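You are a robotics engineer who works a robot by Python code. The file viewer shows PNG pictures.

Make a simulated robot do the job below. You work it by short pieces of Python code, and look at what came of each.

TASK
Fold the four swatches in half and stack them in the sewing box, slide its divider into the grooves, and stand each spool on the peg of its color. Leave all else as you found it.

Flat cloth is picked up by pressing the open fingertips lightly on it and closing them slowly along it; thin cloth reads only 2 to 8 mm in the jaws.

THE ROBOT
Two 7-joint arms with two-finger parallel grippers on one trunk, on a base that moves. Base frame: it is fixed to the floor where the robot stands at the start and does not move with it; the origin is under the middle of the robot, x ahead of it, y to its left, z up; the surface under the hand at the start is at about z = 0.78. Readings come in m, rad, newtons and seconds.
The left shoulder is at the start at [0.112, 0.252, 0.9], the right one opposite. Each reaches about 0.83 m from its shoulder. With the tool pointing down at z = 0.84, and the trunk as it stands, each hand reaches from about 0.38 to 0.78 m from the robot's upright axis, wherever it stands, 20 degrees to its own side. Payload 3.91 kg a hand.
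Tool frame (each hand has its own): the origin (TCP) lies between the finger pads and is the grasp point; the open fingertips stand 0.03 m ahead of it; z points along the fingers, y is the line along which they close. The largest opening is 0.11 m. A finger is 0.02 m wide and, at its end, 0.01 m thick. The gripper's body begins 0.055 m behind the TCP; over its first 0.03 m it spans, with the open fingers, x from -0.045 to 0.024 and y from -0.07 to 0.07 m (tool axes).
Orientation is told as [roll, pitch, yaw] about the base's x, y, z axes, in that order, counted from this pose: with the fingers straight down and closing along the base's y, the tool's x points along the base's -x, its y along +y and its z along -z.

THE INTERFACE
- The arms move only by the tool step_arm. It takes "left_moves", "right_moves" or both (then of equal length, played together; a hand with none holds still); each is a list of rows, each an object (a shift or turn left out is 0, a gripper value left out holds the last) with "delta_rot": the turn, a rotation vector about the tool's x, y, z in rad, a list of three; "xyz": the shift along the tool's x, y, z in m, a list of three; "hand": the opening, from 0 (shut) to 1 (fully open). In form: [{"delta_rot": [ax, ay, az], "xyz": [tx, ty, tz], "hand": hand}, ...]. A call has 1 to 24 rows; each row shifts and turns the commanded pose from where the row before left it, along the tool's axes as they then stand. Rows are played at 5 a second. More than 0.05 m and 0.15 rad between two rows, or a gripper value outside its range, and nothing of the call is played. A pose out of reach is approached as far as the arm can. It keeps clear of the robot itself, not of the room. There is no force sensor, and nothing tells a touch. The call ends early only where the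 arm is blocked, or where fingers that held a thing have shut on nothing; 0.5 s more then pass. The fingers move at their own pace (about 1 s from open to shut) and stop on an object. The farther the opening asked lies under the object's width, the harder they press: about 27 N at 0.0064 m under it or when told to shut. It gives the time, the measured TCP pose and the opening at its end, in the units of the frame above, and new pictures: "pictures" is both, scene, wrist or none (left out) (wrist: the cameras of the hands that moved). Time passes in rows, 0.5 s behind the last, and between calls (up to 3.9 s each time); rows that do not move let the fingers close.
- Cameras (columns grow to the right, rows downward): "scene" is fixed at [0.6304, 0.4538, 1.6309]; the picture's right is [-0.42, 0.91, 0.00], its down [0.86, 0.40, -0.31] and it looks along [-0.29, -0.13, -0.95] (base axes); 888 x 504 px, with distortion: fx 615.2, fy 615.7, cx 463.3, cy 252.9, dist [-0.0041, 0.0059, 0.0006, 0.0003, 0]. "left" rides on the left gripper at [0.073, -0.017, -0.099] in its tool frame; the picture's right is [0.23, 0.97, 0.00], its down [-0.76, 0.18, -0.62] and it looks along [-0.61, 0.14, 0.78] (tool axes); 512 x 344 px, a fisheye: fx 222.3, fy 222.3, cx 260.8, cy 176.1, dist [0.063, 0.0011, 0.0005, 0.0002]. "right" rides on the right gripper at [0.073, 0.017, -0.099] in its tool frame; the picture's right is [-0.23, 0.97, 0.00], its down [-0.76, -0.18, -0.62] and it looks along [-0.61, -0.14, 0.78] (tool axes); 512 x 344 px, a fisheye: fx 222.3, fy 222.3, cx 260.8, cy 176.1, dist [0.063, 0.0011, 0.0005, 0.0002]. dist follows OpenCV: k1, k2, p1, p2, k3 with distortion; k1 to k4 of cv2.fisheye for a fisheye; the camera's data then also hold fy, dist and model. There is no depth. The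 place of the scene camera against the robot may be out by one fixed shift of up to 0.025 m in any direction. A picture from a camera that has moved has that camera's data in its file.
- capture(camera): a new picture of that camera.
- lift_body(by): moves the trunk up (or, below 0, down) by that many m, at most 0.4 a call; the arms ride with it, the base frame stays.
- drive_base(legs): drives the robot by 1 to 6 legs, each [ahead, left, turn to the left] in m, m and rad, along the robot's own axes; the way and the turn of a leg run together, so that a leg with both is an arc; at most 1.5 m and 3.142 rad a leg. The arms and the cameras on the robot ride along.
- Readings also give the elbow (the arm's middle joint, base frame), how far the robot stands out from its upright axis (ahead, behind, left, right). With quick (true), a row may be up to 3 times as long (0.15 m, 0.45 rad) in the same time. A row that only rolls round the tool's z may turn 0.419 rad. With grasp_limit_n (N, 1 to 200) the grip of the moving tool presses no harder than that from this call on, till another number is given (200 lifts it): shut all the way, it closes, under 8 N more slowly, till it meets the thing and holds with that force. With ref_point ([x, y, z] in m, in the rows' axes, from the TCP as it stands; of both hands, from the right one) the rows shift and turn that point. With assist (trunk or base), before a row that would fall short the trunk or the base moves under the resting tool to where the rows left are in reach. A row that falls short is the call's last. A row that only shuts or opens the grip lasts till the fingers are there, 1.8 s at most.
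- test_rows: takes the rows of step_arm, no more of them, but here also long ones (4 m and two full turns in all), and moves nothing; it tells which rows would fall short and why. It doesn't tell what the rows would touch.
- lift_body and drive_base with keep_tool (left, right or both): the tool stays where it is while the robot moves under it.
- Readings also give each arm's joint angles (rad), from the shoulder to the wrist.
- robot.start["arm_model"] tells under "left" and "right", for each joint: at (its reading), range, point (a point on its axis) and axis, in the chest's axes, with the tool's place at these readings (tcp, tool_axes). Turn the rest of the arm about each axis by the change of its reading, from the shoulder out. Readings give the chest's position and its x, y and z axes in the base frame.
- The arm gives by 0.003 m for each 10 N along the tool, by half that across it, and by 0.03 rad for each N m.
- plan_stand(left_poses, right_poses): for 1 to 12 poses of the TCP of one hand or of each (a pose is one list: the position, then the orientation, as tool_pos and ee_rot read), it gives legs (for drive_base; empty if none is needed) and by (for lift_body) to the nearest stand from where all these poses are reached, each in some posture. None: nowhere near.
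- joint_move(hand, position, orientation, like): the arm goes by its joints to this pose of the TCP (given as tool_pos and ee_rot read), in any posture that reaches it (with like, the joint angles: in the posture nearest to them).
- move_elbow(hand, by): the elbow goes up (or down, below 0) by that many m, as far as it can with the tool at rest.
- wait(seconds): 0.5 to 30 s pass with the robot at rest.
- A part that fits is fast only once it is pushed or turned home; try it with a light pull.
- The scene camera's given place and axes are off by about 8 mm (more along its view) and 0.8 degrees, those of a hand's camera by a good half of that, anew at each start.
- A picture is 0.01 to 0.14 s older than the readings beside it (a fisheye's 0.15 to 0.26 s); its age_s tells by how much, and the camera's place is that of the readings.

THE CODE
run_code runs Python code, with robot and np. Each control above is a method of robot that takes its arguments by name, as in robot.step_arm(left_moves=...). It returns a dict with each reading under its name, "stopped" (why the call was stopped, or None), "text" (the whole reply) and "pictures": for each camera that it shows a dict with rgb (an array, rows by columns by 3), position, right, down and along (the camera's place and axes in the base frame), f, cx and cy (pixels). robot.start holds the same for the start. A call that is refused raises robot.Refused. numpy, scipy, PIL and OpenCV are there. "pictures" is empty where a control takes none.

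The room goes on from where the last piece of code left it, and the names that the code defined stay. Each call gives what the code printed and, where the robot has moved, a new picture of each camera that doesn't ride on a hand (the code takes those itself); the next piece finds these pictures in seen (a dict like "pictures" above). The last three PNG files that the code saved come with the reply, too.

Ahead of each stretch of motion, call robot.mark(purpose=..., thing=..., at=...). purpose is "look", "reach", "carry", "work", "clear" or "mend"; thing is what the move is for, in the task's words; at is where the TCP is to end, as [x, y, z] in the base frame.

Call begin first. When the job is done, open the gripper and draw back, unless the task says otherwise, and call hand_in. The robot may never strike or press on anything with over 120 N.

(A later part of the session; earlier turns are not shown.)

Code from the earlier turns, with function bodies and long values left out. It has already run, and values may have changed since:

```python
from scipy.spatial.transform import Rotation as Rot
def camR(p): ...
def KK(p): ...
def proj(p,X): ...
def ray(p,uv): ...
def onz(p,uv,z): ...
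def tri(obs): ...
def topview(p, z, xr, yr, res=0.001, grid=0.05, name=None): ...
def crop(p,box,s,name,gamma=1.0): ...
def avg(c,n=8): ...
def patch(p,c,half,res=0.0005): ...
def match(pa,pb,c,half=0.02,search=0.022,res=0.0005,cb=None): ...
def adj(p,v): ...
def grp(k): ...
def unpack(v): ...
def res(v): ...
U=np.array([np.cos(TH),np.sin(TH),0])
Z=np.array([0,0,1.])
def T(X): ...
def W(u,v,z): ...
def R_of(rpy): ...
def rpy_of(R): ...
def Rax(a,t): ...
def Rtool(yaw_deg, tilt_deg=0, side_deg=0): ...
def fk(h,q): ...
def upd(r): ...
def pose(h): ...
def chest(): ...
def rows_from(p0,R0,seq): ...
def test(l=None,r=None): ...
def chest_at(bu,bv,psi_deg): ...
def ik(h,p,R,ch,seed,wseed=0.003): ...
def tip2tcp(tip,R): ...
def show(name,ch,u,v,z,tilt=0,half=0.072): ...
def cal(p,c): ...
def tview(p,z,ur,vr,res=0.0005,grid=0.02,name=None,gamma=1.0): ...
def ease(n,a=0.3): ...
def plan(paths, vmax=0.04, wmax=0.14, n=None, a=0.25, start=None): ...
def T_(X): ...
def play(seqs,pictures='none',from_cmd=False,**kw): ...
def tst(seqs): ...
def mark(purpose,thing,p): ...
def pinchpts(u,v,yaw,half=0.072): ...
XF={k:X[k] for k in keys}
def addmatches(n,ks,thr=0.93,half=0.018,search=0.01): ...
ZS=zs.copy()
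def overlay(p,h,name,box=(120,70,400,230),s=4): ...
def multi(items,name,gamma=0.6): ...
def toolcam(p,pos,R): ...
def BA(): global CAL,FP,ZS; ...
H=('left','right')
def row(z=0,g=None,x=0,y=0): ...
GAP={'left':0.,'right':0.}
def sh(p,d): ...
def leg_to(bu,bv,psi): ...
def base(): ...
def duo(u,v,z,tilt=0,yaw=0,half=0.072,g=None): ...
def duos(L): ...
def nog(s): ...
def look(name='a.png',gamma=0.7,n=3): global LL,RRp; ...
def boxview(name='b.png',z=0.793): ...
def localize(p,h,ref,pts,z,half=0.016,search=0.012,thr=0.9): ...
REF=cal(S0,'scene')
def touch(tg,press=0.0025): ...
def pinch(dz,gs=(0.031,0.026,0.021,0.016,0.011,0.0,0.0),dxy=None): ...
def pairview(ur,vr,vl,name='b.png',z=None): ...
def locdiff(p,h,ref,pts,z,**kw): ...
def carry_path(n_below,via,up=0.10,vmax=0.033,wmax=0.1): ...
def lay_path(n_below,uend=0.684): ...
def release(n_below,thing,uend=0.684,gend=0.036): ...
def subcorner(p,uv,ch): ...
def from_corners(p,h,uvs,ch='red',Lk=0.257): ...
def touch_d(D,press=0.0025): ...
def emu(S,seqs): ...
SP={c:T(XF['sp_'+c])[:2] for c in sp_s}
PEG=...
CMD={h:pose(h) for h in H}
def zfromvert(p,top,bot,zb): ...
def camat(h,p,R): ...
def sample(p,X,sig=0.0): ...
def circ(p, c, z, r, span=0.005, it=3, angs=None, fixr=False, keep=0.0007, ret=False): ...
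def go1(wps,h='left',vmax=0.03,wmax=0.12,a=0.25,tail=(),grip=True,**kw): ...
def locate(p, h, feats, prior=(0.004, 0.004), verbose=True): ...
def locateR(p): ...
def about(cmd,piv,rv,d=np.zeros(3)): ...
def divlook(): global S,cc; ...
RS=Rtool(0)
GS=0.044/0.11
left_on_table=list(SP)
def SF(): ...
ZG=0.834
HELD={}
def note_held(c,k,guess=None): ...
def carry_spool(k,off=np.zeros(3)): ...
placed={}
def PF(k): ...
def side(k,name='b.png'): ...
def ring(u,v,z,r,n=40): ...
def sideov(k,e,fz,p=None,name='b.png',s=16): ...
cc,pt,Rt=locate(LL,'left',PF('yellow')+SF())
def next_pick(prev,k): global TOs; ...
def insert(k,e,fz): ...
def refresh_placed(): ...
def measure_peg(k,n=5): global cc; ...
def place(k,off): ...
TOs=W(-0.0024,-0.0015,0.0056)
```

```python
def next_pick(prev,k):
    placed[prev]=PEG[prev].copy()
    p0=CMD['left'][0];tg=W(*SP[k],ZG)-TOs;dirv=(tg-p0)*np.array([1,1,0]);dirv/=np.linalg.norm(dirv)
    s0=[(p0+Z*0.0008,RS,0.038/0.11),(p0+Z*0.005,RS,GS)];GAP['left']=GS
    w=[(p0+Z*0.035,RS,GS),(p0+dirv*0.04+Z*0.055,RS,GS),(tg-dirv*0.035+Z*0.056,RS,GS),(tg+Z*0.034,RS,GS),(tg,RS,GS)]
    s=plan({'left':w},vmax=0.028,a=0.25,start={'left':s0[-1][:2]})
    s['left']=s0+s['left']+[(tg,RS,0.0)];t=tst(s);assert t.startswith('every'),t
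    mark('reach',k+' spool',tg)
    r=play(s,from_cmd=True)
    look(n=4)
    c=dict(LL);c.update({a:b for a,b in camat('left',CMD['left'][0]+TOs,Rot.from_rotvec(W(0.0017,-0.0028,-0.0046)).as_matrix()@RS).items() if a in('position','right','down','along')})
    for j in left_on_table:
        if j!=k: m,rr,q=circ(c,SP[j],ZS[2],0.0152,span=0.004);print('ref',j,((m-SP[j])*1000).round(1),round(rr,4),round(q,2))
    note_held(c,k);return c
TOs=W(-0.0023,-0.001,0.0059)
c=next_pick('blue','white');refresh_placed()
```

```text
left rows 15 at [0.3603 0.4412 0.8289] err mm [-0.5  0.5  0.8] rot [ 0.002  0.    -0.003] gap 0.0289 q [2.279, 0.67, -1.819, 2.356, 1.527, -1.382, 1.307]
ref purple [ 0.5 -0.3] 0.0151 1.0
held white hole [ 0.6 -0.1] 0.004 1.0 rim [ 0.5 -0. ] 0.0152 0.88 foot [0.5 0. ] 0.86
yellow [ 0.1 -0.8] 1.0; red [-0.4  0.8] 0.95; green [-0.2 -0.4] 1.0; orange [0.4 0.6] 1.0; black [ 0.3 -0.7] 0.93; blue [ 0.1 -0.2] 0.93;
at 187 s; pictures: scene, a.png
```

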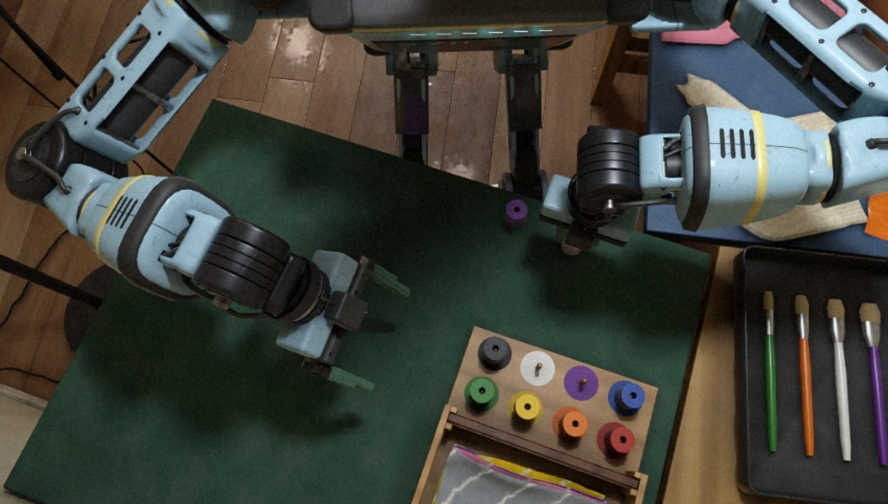

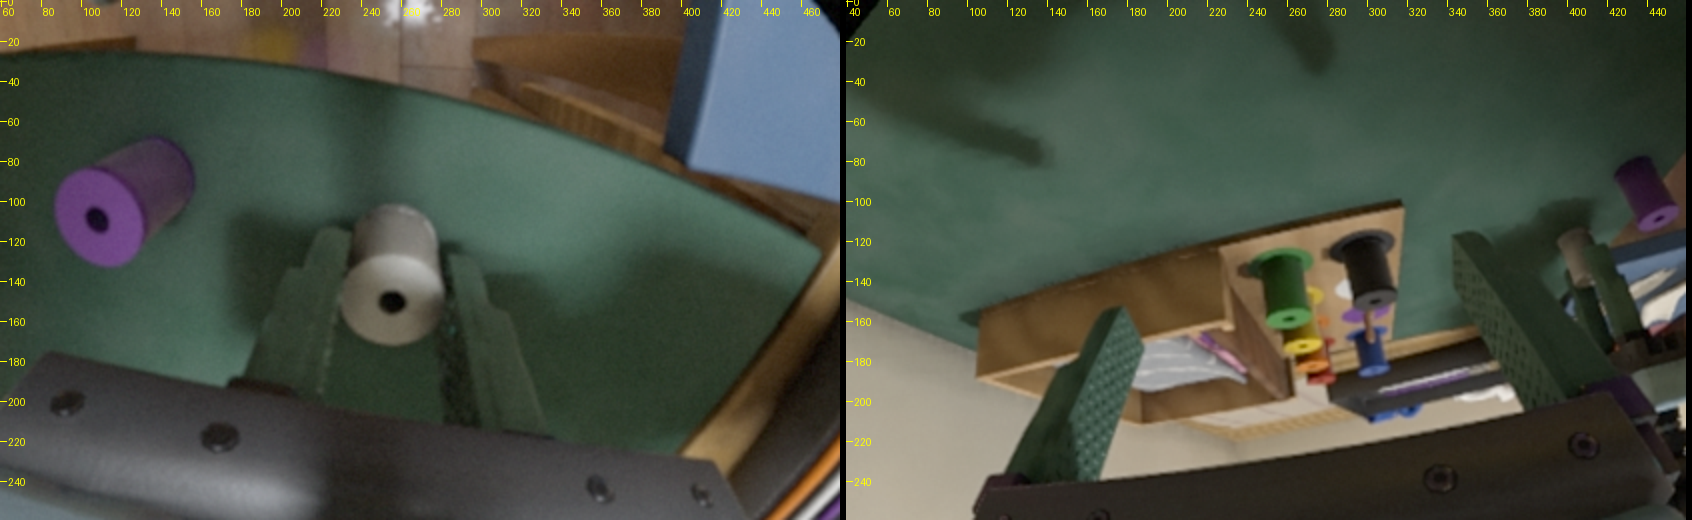

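```python
ok=place('white',W(0.0002,0.0008,0))
```

```text
left rows 10 at [0.5432 0.446  0.8677] err mm [0.1 0.3 0.6] rot [ 0.004 -0.002 -0.003] gap 0.0289 q [2.297, 0.382, -1.751, 1.63, 1.702, -1.442, 0.857]
n 5 maxres px 1.03 TCP true [0.5409 0.444  0.873 ] true-cmd [-2.2 -1.7  5.9] rot [ 0.0016 -0.001  -0.0026]
slip mm [-0.   0.1] own disc [-0.2 -0.1] 1.0 foot-peg mm [0.2 0.1] foot z 0.8216 top-foot [0.1 0. ]
left rows 5 at [0.5429 0.4461 0.8557] err mm [0.2 0.5 0.6] rot [ 0.002  0.    -0.003] gap 0.0289 q [2.276, 0.382, -1.759, 1.632, 1.682, -1.426, 0.86]
left rows 4 at [0.5431 0.4462 0.8361] err mm [0.4 0.6 0.8] rot [ 0.002  0.    -0.003] gap 0.0289 q [2.243, 0.379, -1.773, 1.628, 1.651, -1.401, 0.864]
n 3 maxres px 0.88 TCP true [0.5409 0.4431 0.8416] true-cmd [-1.8 -2.5  6.3] rot [ 0.0009 -0.0012 -0.002 ]
seated True top [ 0.3 -0.6] 0.0151 0.98 top z 0.8304
at 192 s; pictures: scene, a.png
```

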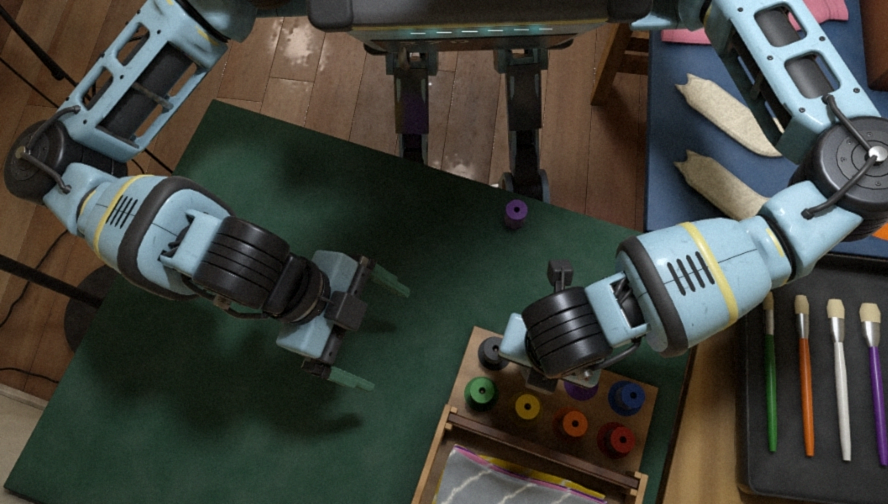

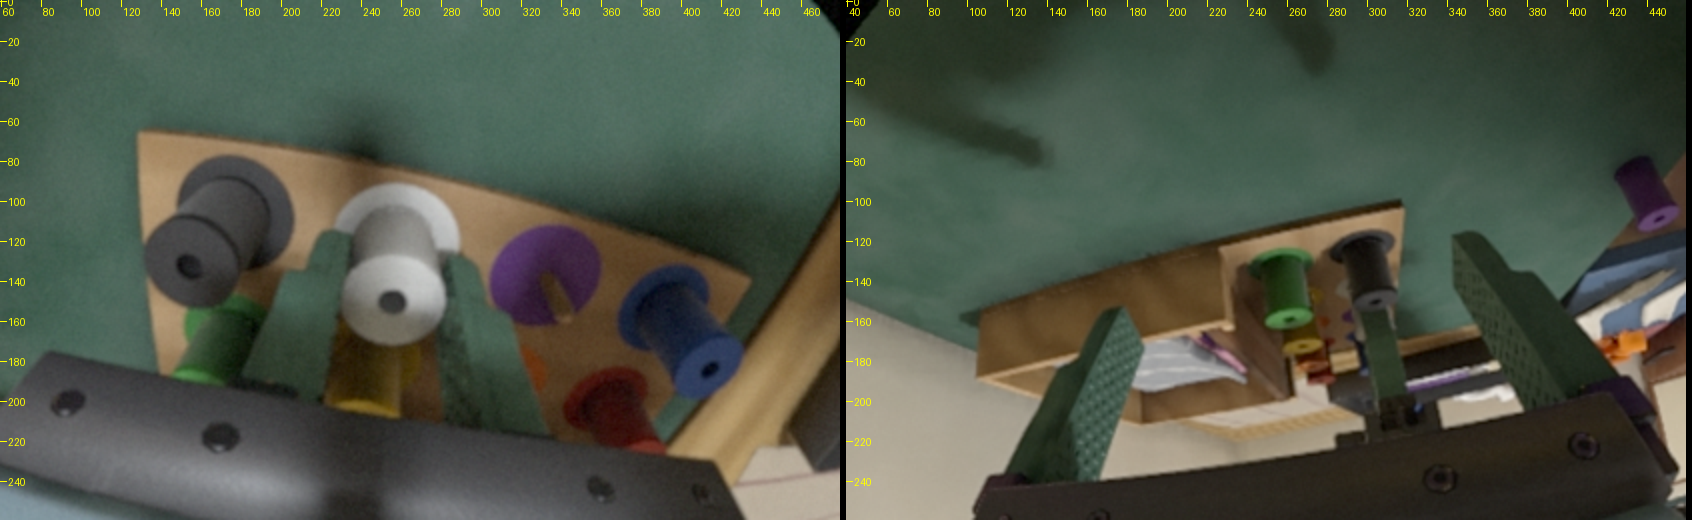

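```python
TOs=W(-0.003,0.0002,0.0056)
c=next_pick('white','purple');refresh_placed()
```

```text
left rows 14 at [0.3509 0.3511 0.8287] err mm [0.1 0.2 0.3] rot [ 0.     0.    -0.002] gap 0.0286 q [2.286, 0.353, -1.822, 2.325, 1.532, -1.332, 1.592]
held purple hole [-0.2 -0. ] 0.0042 1.0 rim [-0.3  0.1] 0.0151 0.78 foot [ 0.  -0.2] 0.69
yellow [ 0.1 -0.8] 1.0; red [-0.5  0.8] 0.95; green [-0.1 -0.5] 1.0; orange [0.4 0.6] 1.0; black [ 0.2 -0.6] 0.93; blue [ 0.1 -0.1] 0.95; white [-0.5 -0.1] 1.0;
at 196 s; pictures: scene, a.png
```

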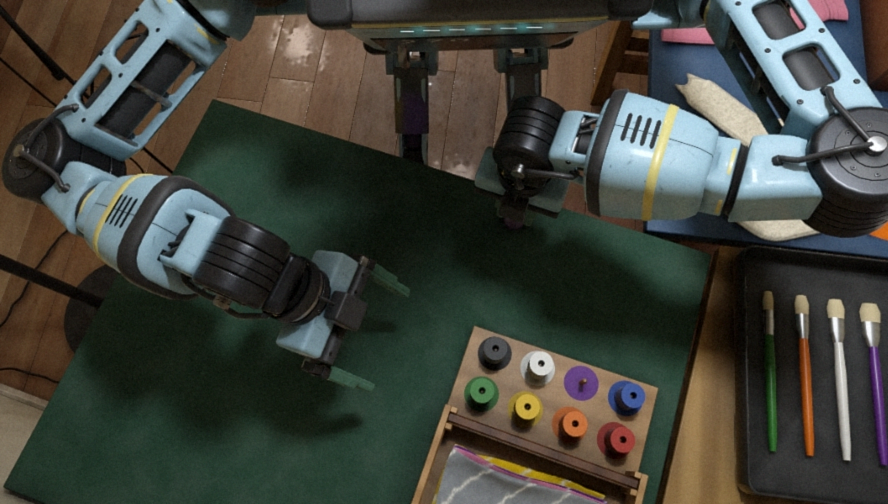

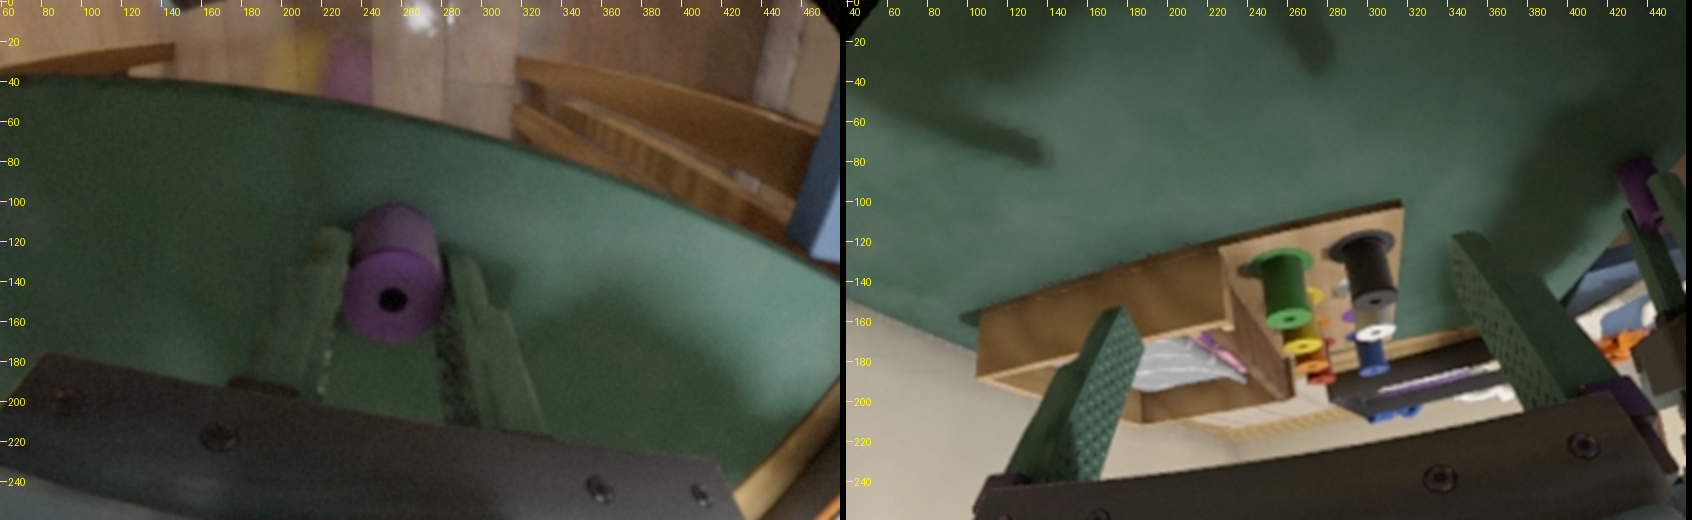

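```python
ok=place('purple',W(-0.0007,0.0026,0))
```

```text
left rows 14 at [0.5439 0.5061 0.8679] err mm [0.4 0.1 0.5] rot [ 0.002  0.    -0.002] gap 0.0286 q [2.285, 0.499, -1.758, 1.611, 1.691, -1.45, 0.724]
n 6 maxres px 0.78 TCP true [0.5409 0.5031 0.8722] true-cmd [-2.7 -2.9  4.8] rot [ 0.0013 -0.0004 -0.0013]
slip mm [0.  0.1] own disc [ 0.  -0.2] 1.0 foot-peg mm [-0.5 -0.6] foot z 0.8208 top-foot [0.1 0. ]
left rows 5 at [0.5449 0.5062 0.8566] err mm [ 0.8 -0.2  1.2] rot [ 0.002  0.    -0.002] gap 0.0286 q [2.265, 0.496, -1.765, 1.607, 1.672, -1.435, 0.724]
left rows 4 at [0.5445 0.507  0.836 ] err mm [0.5 0.5 0.4] rot [ 0.004  0.    -0.002] gap 0.0286 q [2.229, 0.494, -1.775, 1.604, 1.641, -1.408, 0.728]
n 3 maxres px 0.74 TCP true [0.5422 0.5038 0.8423] true-cmd [-1.9 -2.6  6.7] rot [ 0.0021 -0.0019 -0.0004]
seated True top [1.5 0.4] 0.0152 0.97 top z 0.8311
at 201 s; pictures: scene, a.png
```

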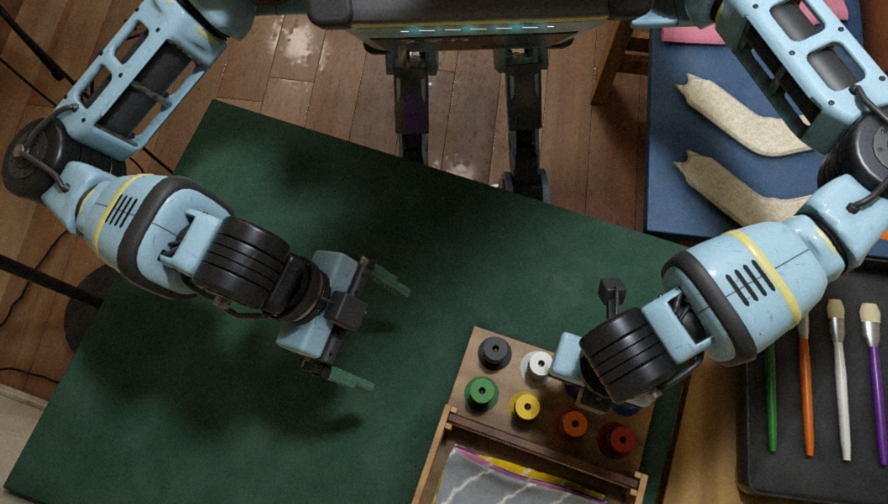

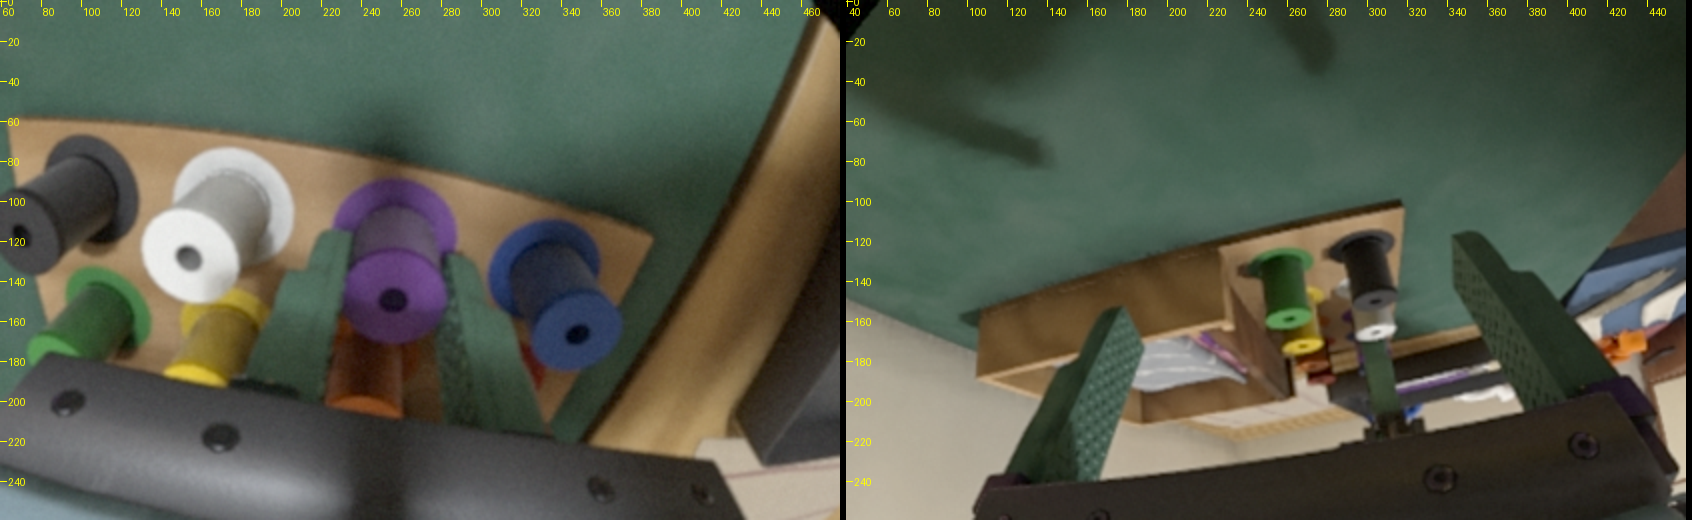

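```python
placed['purple']=PEG['purple'].copy()
p0=CMD['left'][0];pr,Rr,=CMD['right']
endL=(W(0.48,0.49,1.0),Rtool(0,18),1.0);endR=(W(0.55,0.14,0.98),Rtool(90,0,20),1.0)
s0={'left':[(p0+Z*0.0008,RS,0.038/0.11),(p0+Z*0.005,RS,GS),(p0+Z*0.022,RS,GS),(p0+Z*0.045,RS,GS)],'right':[(pr,Rr,1.0)]*4};GAP['left']=GS
s=plan({'left':[(p0+Z*0.09-0.008*U,Rtool(0,4),0.6),endL],'right':[(pr+(endR[0]-pr)*0.35,Rtool(90,0,30),1.0),endR]},vmax=0.03,a=0.2,start={h:s0[h][-1][:2] for h in H})
s={h:s0[h]+s[h] for h in H};t=tst(s);print(t);assert t.startswith('every')
mark('clear','purple spool',endL[0])
r=play(s,from_cmd=True)
look(n=8);refresh_placed();SF_=avg('scene',8)
crop(SF_,(400,300,690,504),5,'b.png',0.75)
crop(LL,(150,60,370,215),6,'c.png',0.7)
```

```text
every row is in reach
left rows 9 at [0.4805 0.4897 1.0002] err mm [ 0.5 -0.3  0.2] rot [ 0.    -0.004 -0.002] gap 0.1096 q [2.525, 0.716, -1.611, 2.047, 1.662, -1.447, 0.977]
right rows 9 at [0.5505 0.1397 0.98  ] err mm [ 0.5 -0.3 -0. ] rot [0.004 0.002 0.001] gap 0.1099 q [1.874, 1.012, -0.881, 2.217, 1.747, -1.67, -0.009]
yellow [ 0.1 -0.8] 1.0; red [-0.5  0.8] 0.88; green [-0.1 -0.5] 1.0; orange [0.4 0.6] 1.0; black [ 0.2 -0.5] 0.93; blue [-0.  -0.2] 1.0; white [-0.7 -0.1] 1.0; purple [0.4 0.3] 1.0;
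at 204 s; pictures: scene, a.png, b.png, c.png
```

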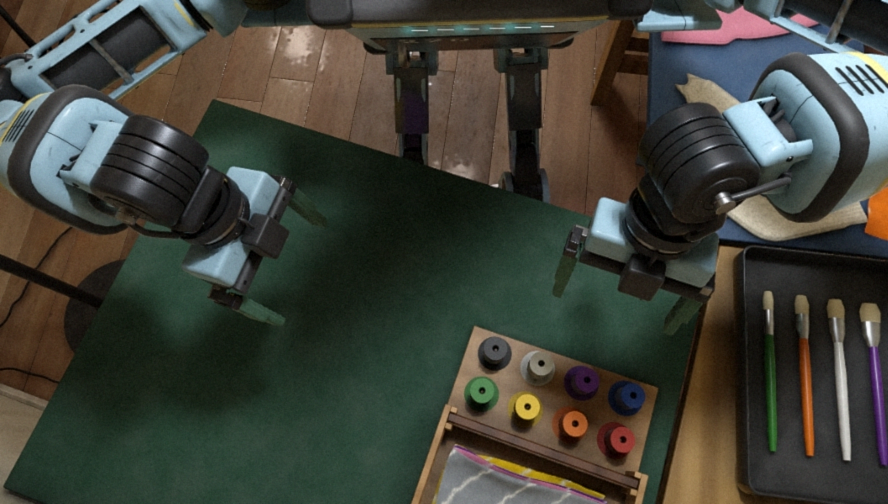

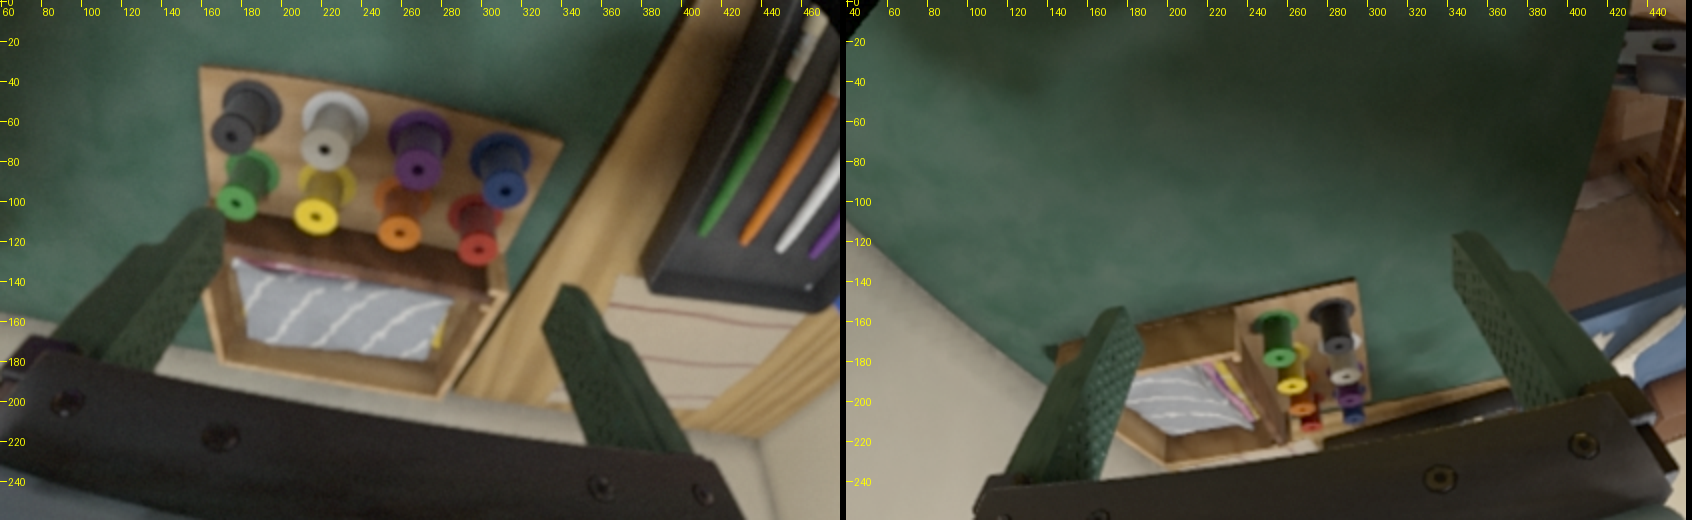

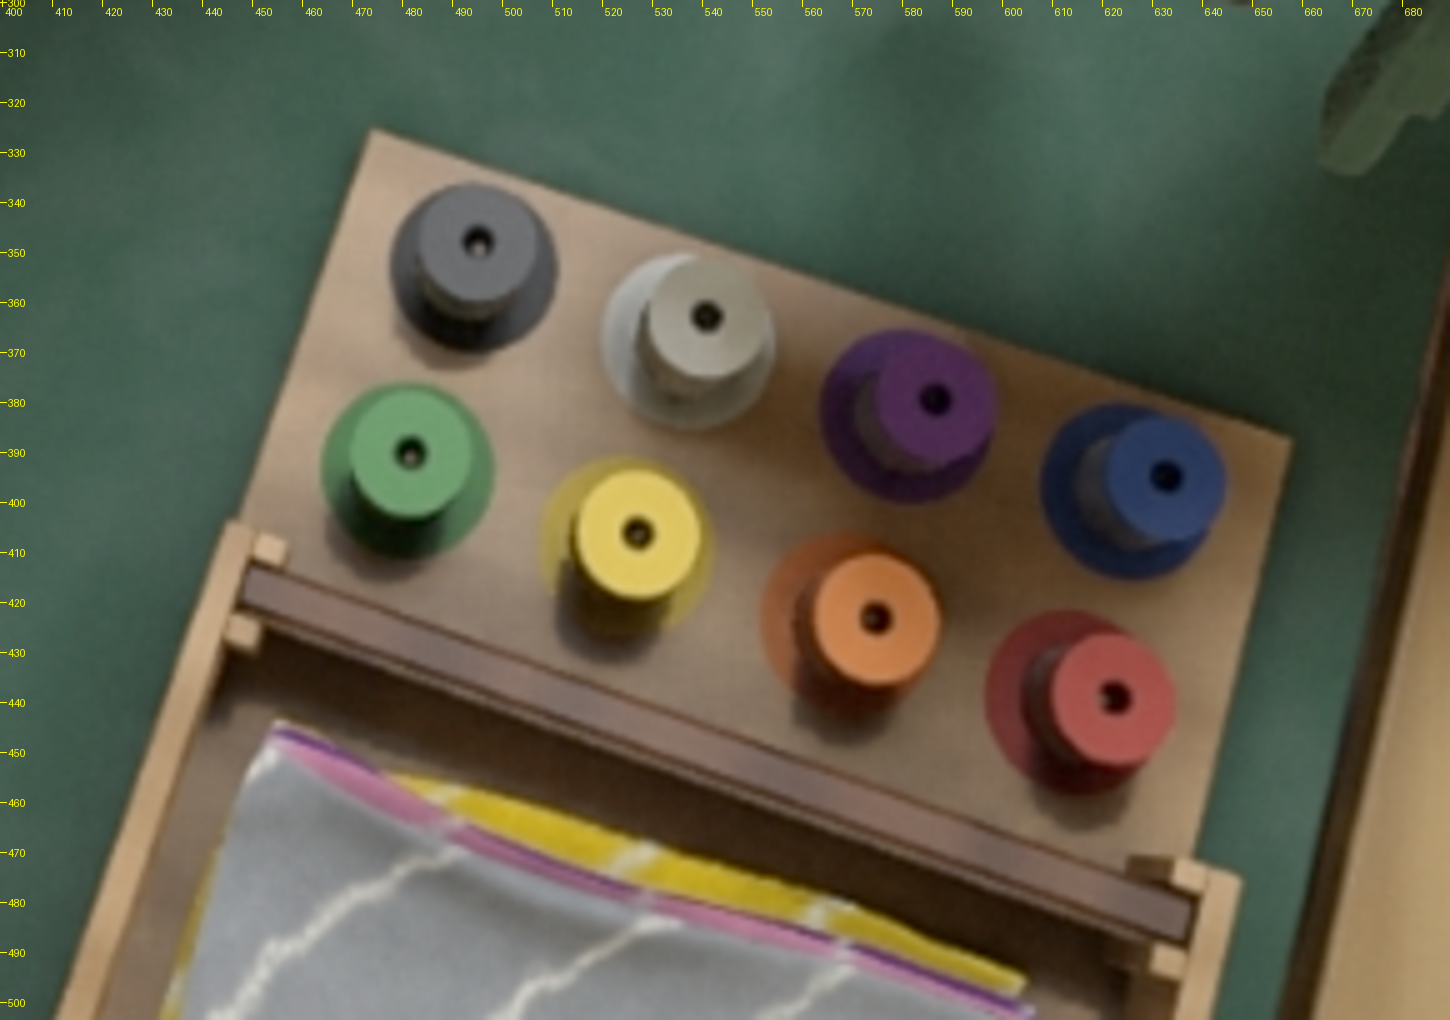

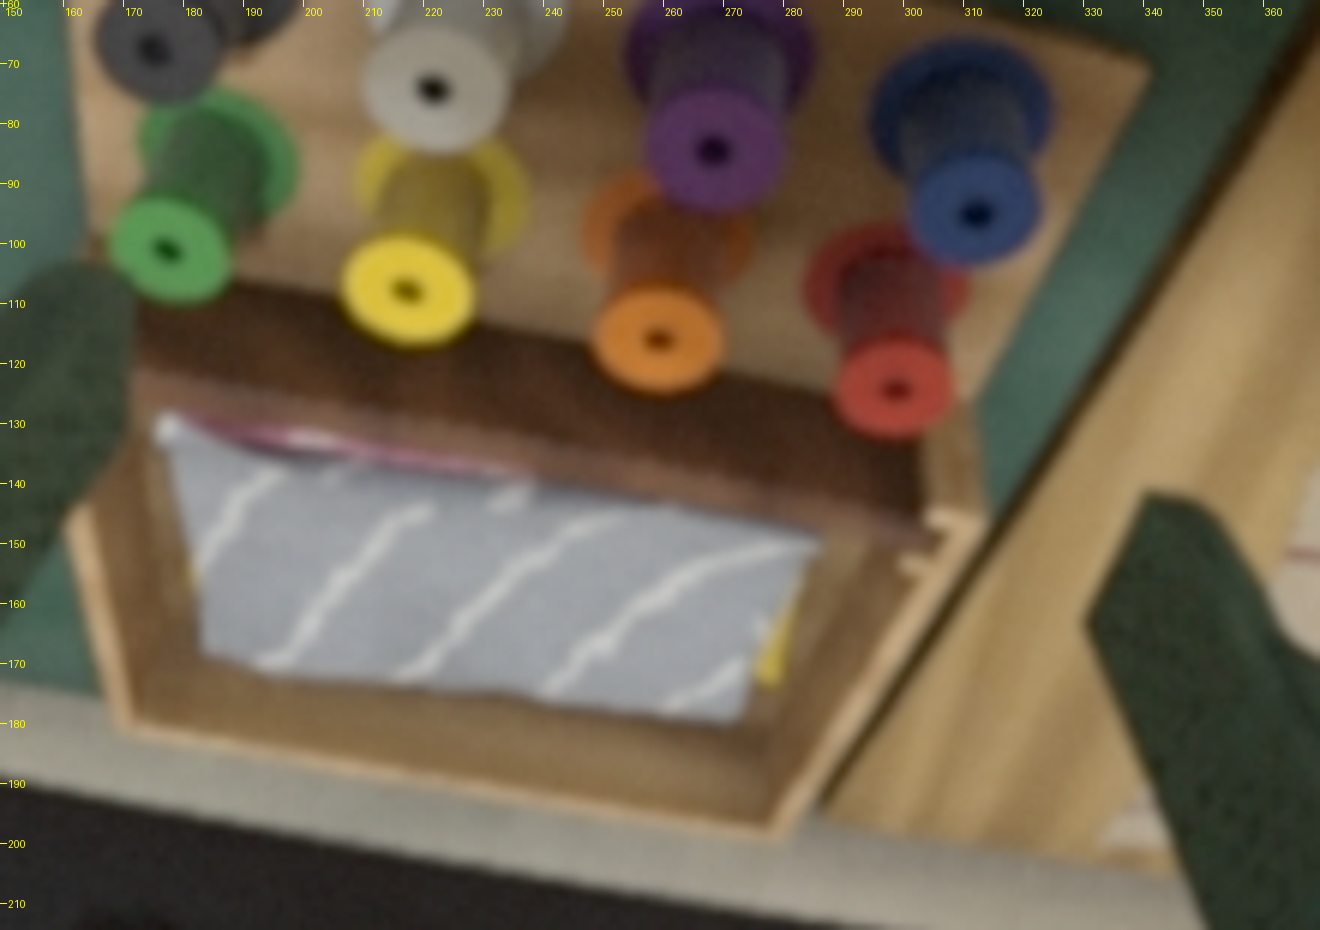

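```python
cS=cal(SF_,'scene')
cl,pt,Rt=locate(LL,'left',[(placed[j],ZS[1]+0.0402,0.0152) for j in placed])
for n,a,b in(('grey fold, right corner',(454.3,448.5),(176.3,128.8)),('grey stripe at fold',(490,470),(195.5,138)),('grey stripe 2',(532,484.5),(236,140.8))):
    x,e=tri([(cS,a),(cl,b)]);print(n,T(x),e)
print('grey hem',T(onz(cl,[(183,168),(273,179.5)],0.80)).tolist())
for k in('b_nr','b_nl'):
    uv,sc,Xm=match(REF,cS,XF[k],half=0.008,search=0.006);print(k,round(sc,2),(T_(Xm-XF[k])*1000).round(1))
```

```text
n 8 maxres px 0.9 TCP true [0.477  0.4885 1.0052] true-cmd [-3.  -1.5  5.2] rot [ 0.0033 -0.0038 -0.0004]
grey fold, right corner [0.673  0.3729 0.815 ] [array([-0.8, -0.7]), array([0.7, 0.3])]
grey stripe at fold [0.6807 0.4158 0.8234] [array([-5.3, -3.8]), array([4.1, 1.6])]
grey stripe 2 [0.682  0.4782 0.8097] [array([0.4, 0.2]), array([-0.3, -0.1])]
grey hem [[0.8163, 0.3705, 0.8], [0.7982, 0.5781, 0.8]]
b_nr 0.95 [0. 0. 0.]
b_nl 0.99 [0. 0. 0.]
at 204 s; pictures: none, as the robot has not moved
```

Request:
hand_in()

```text
Handed in.
```

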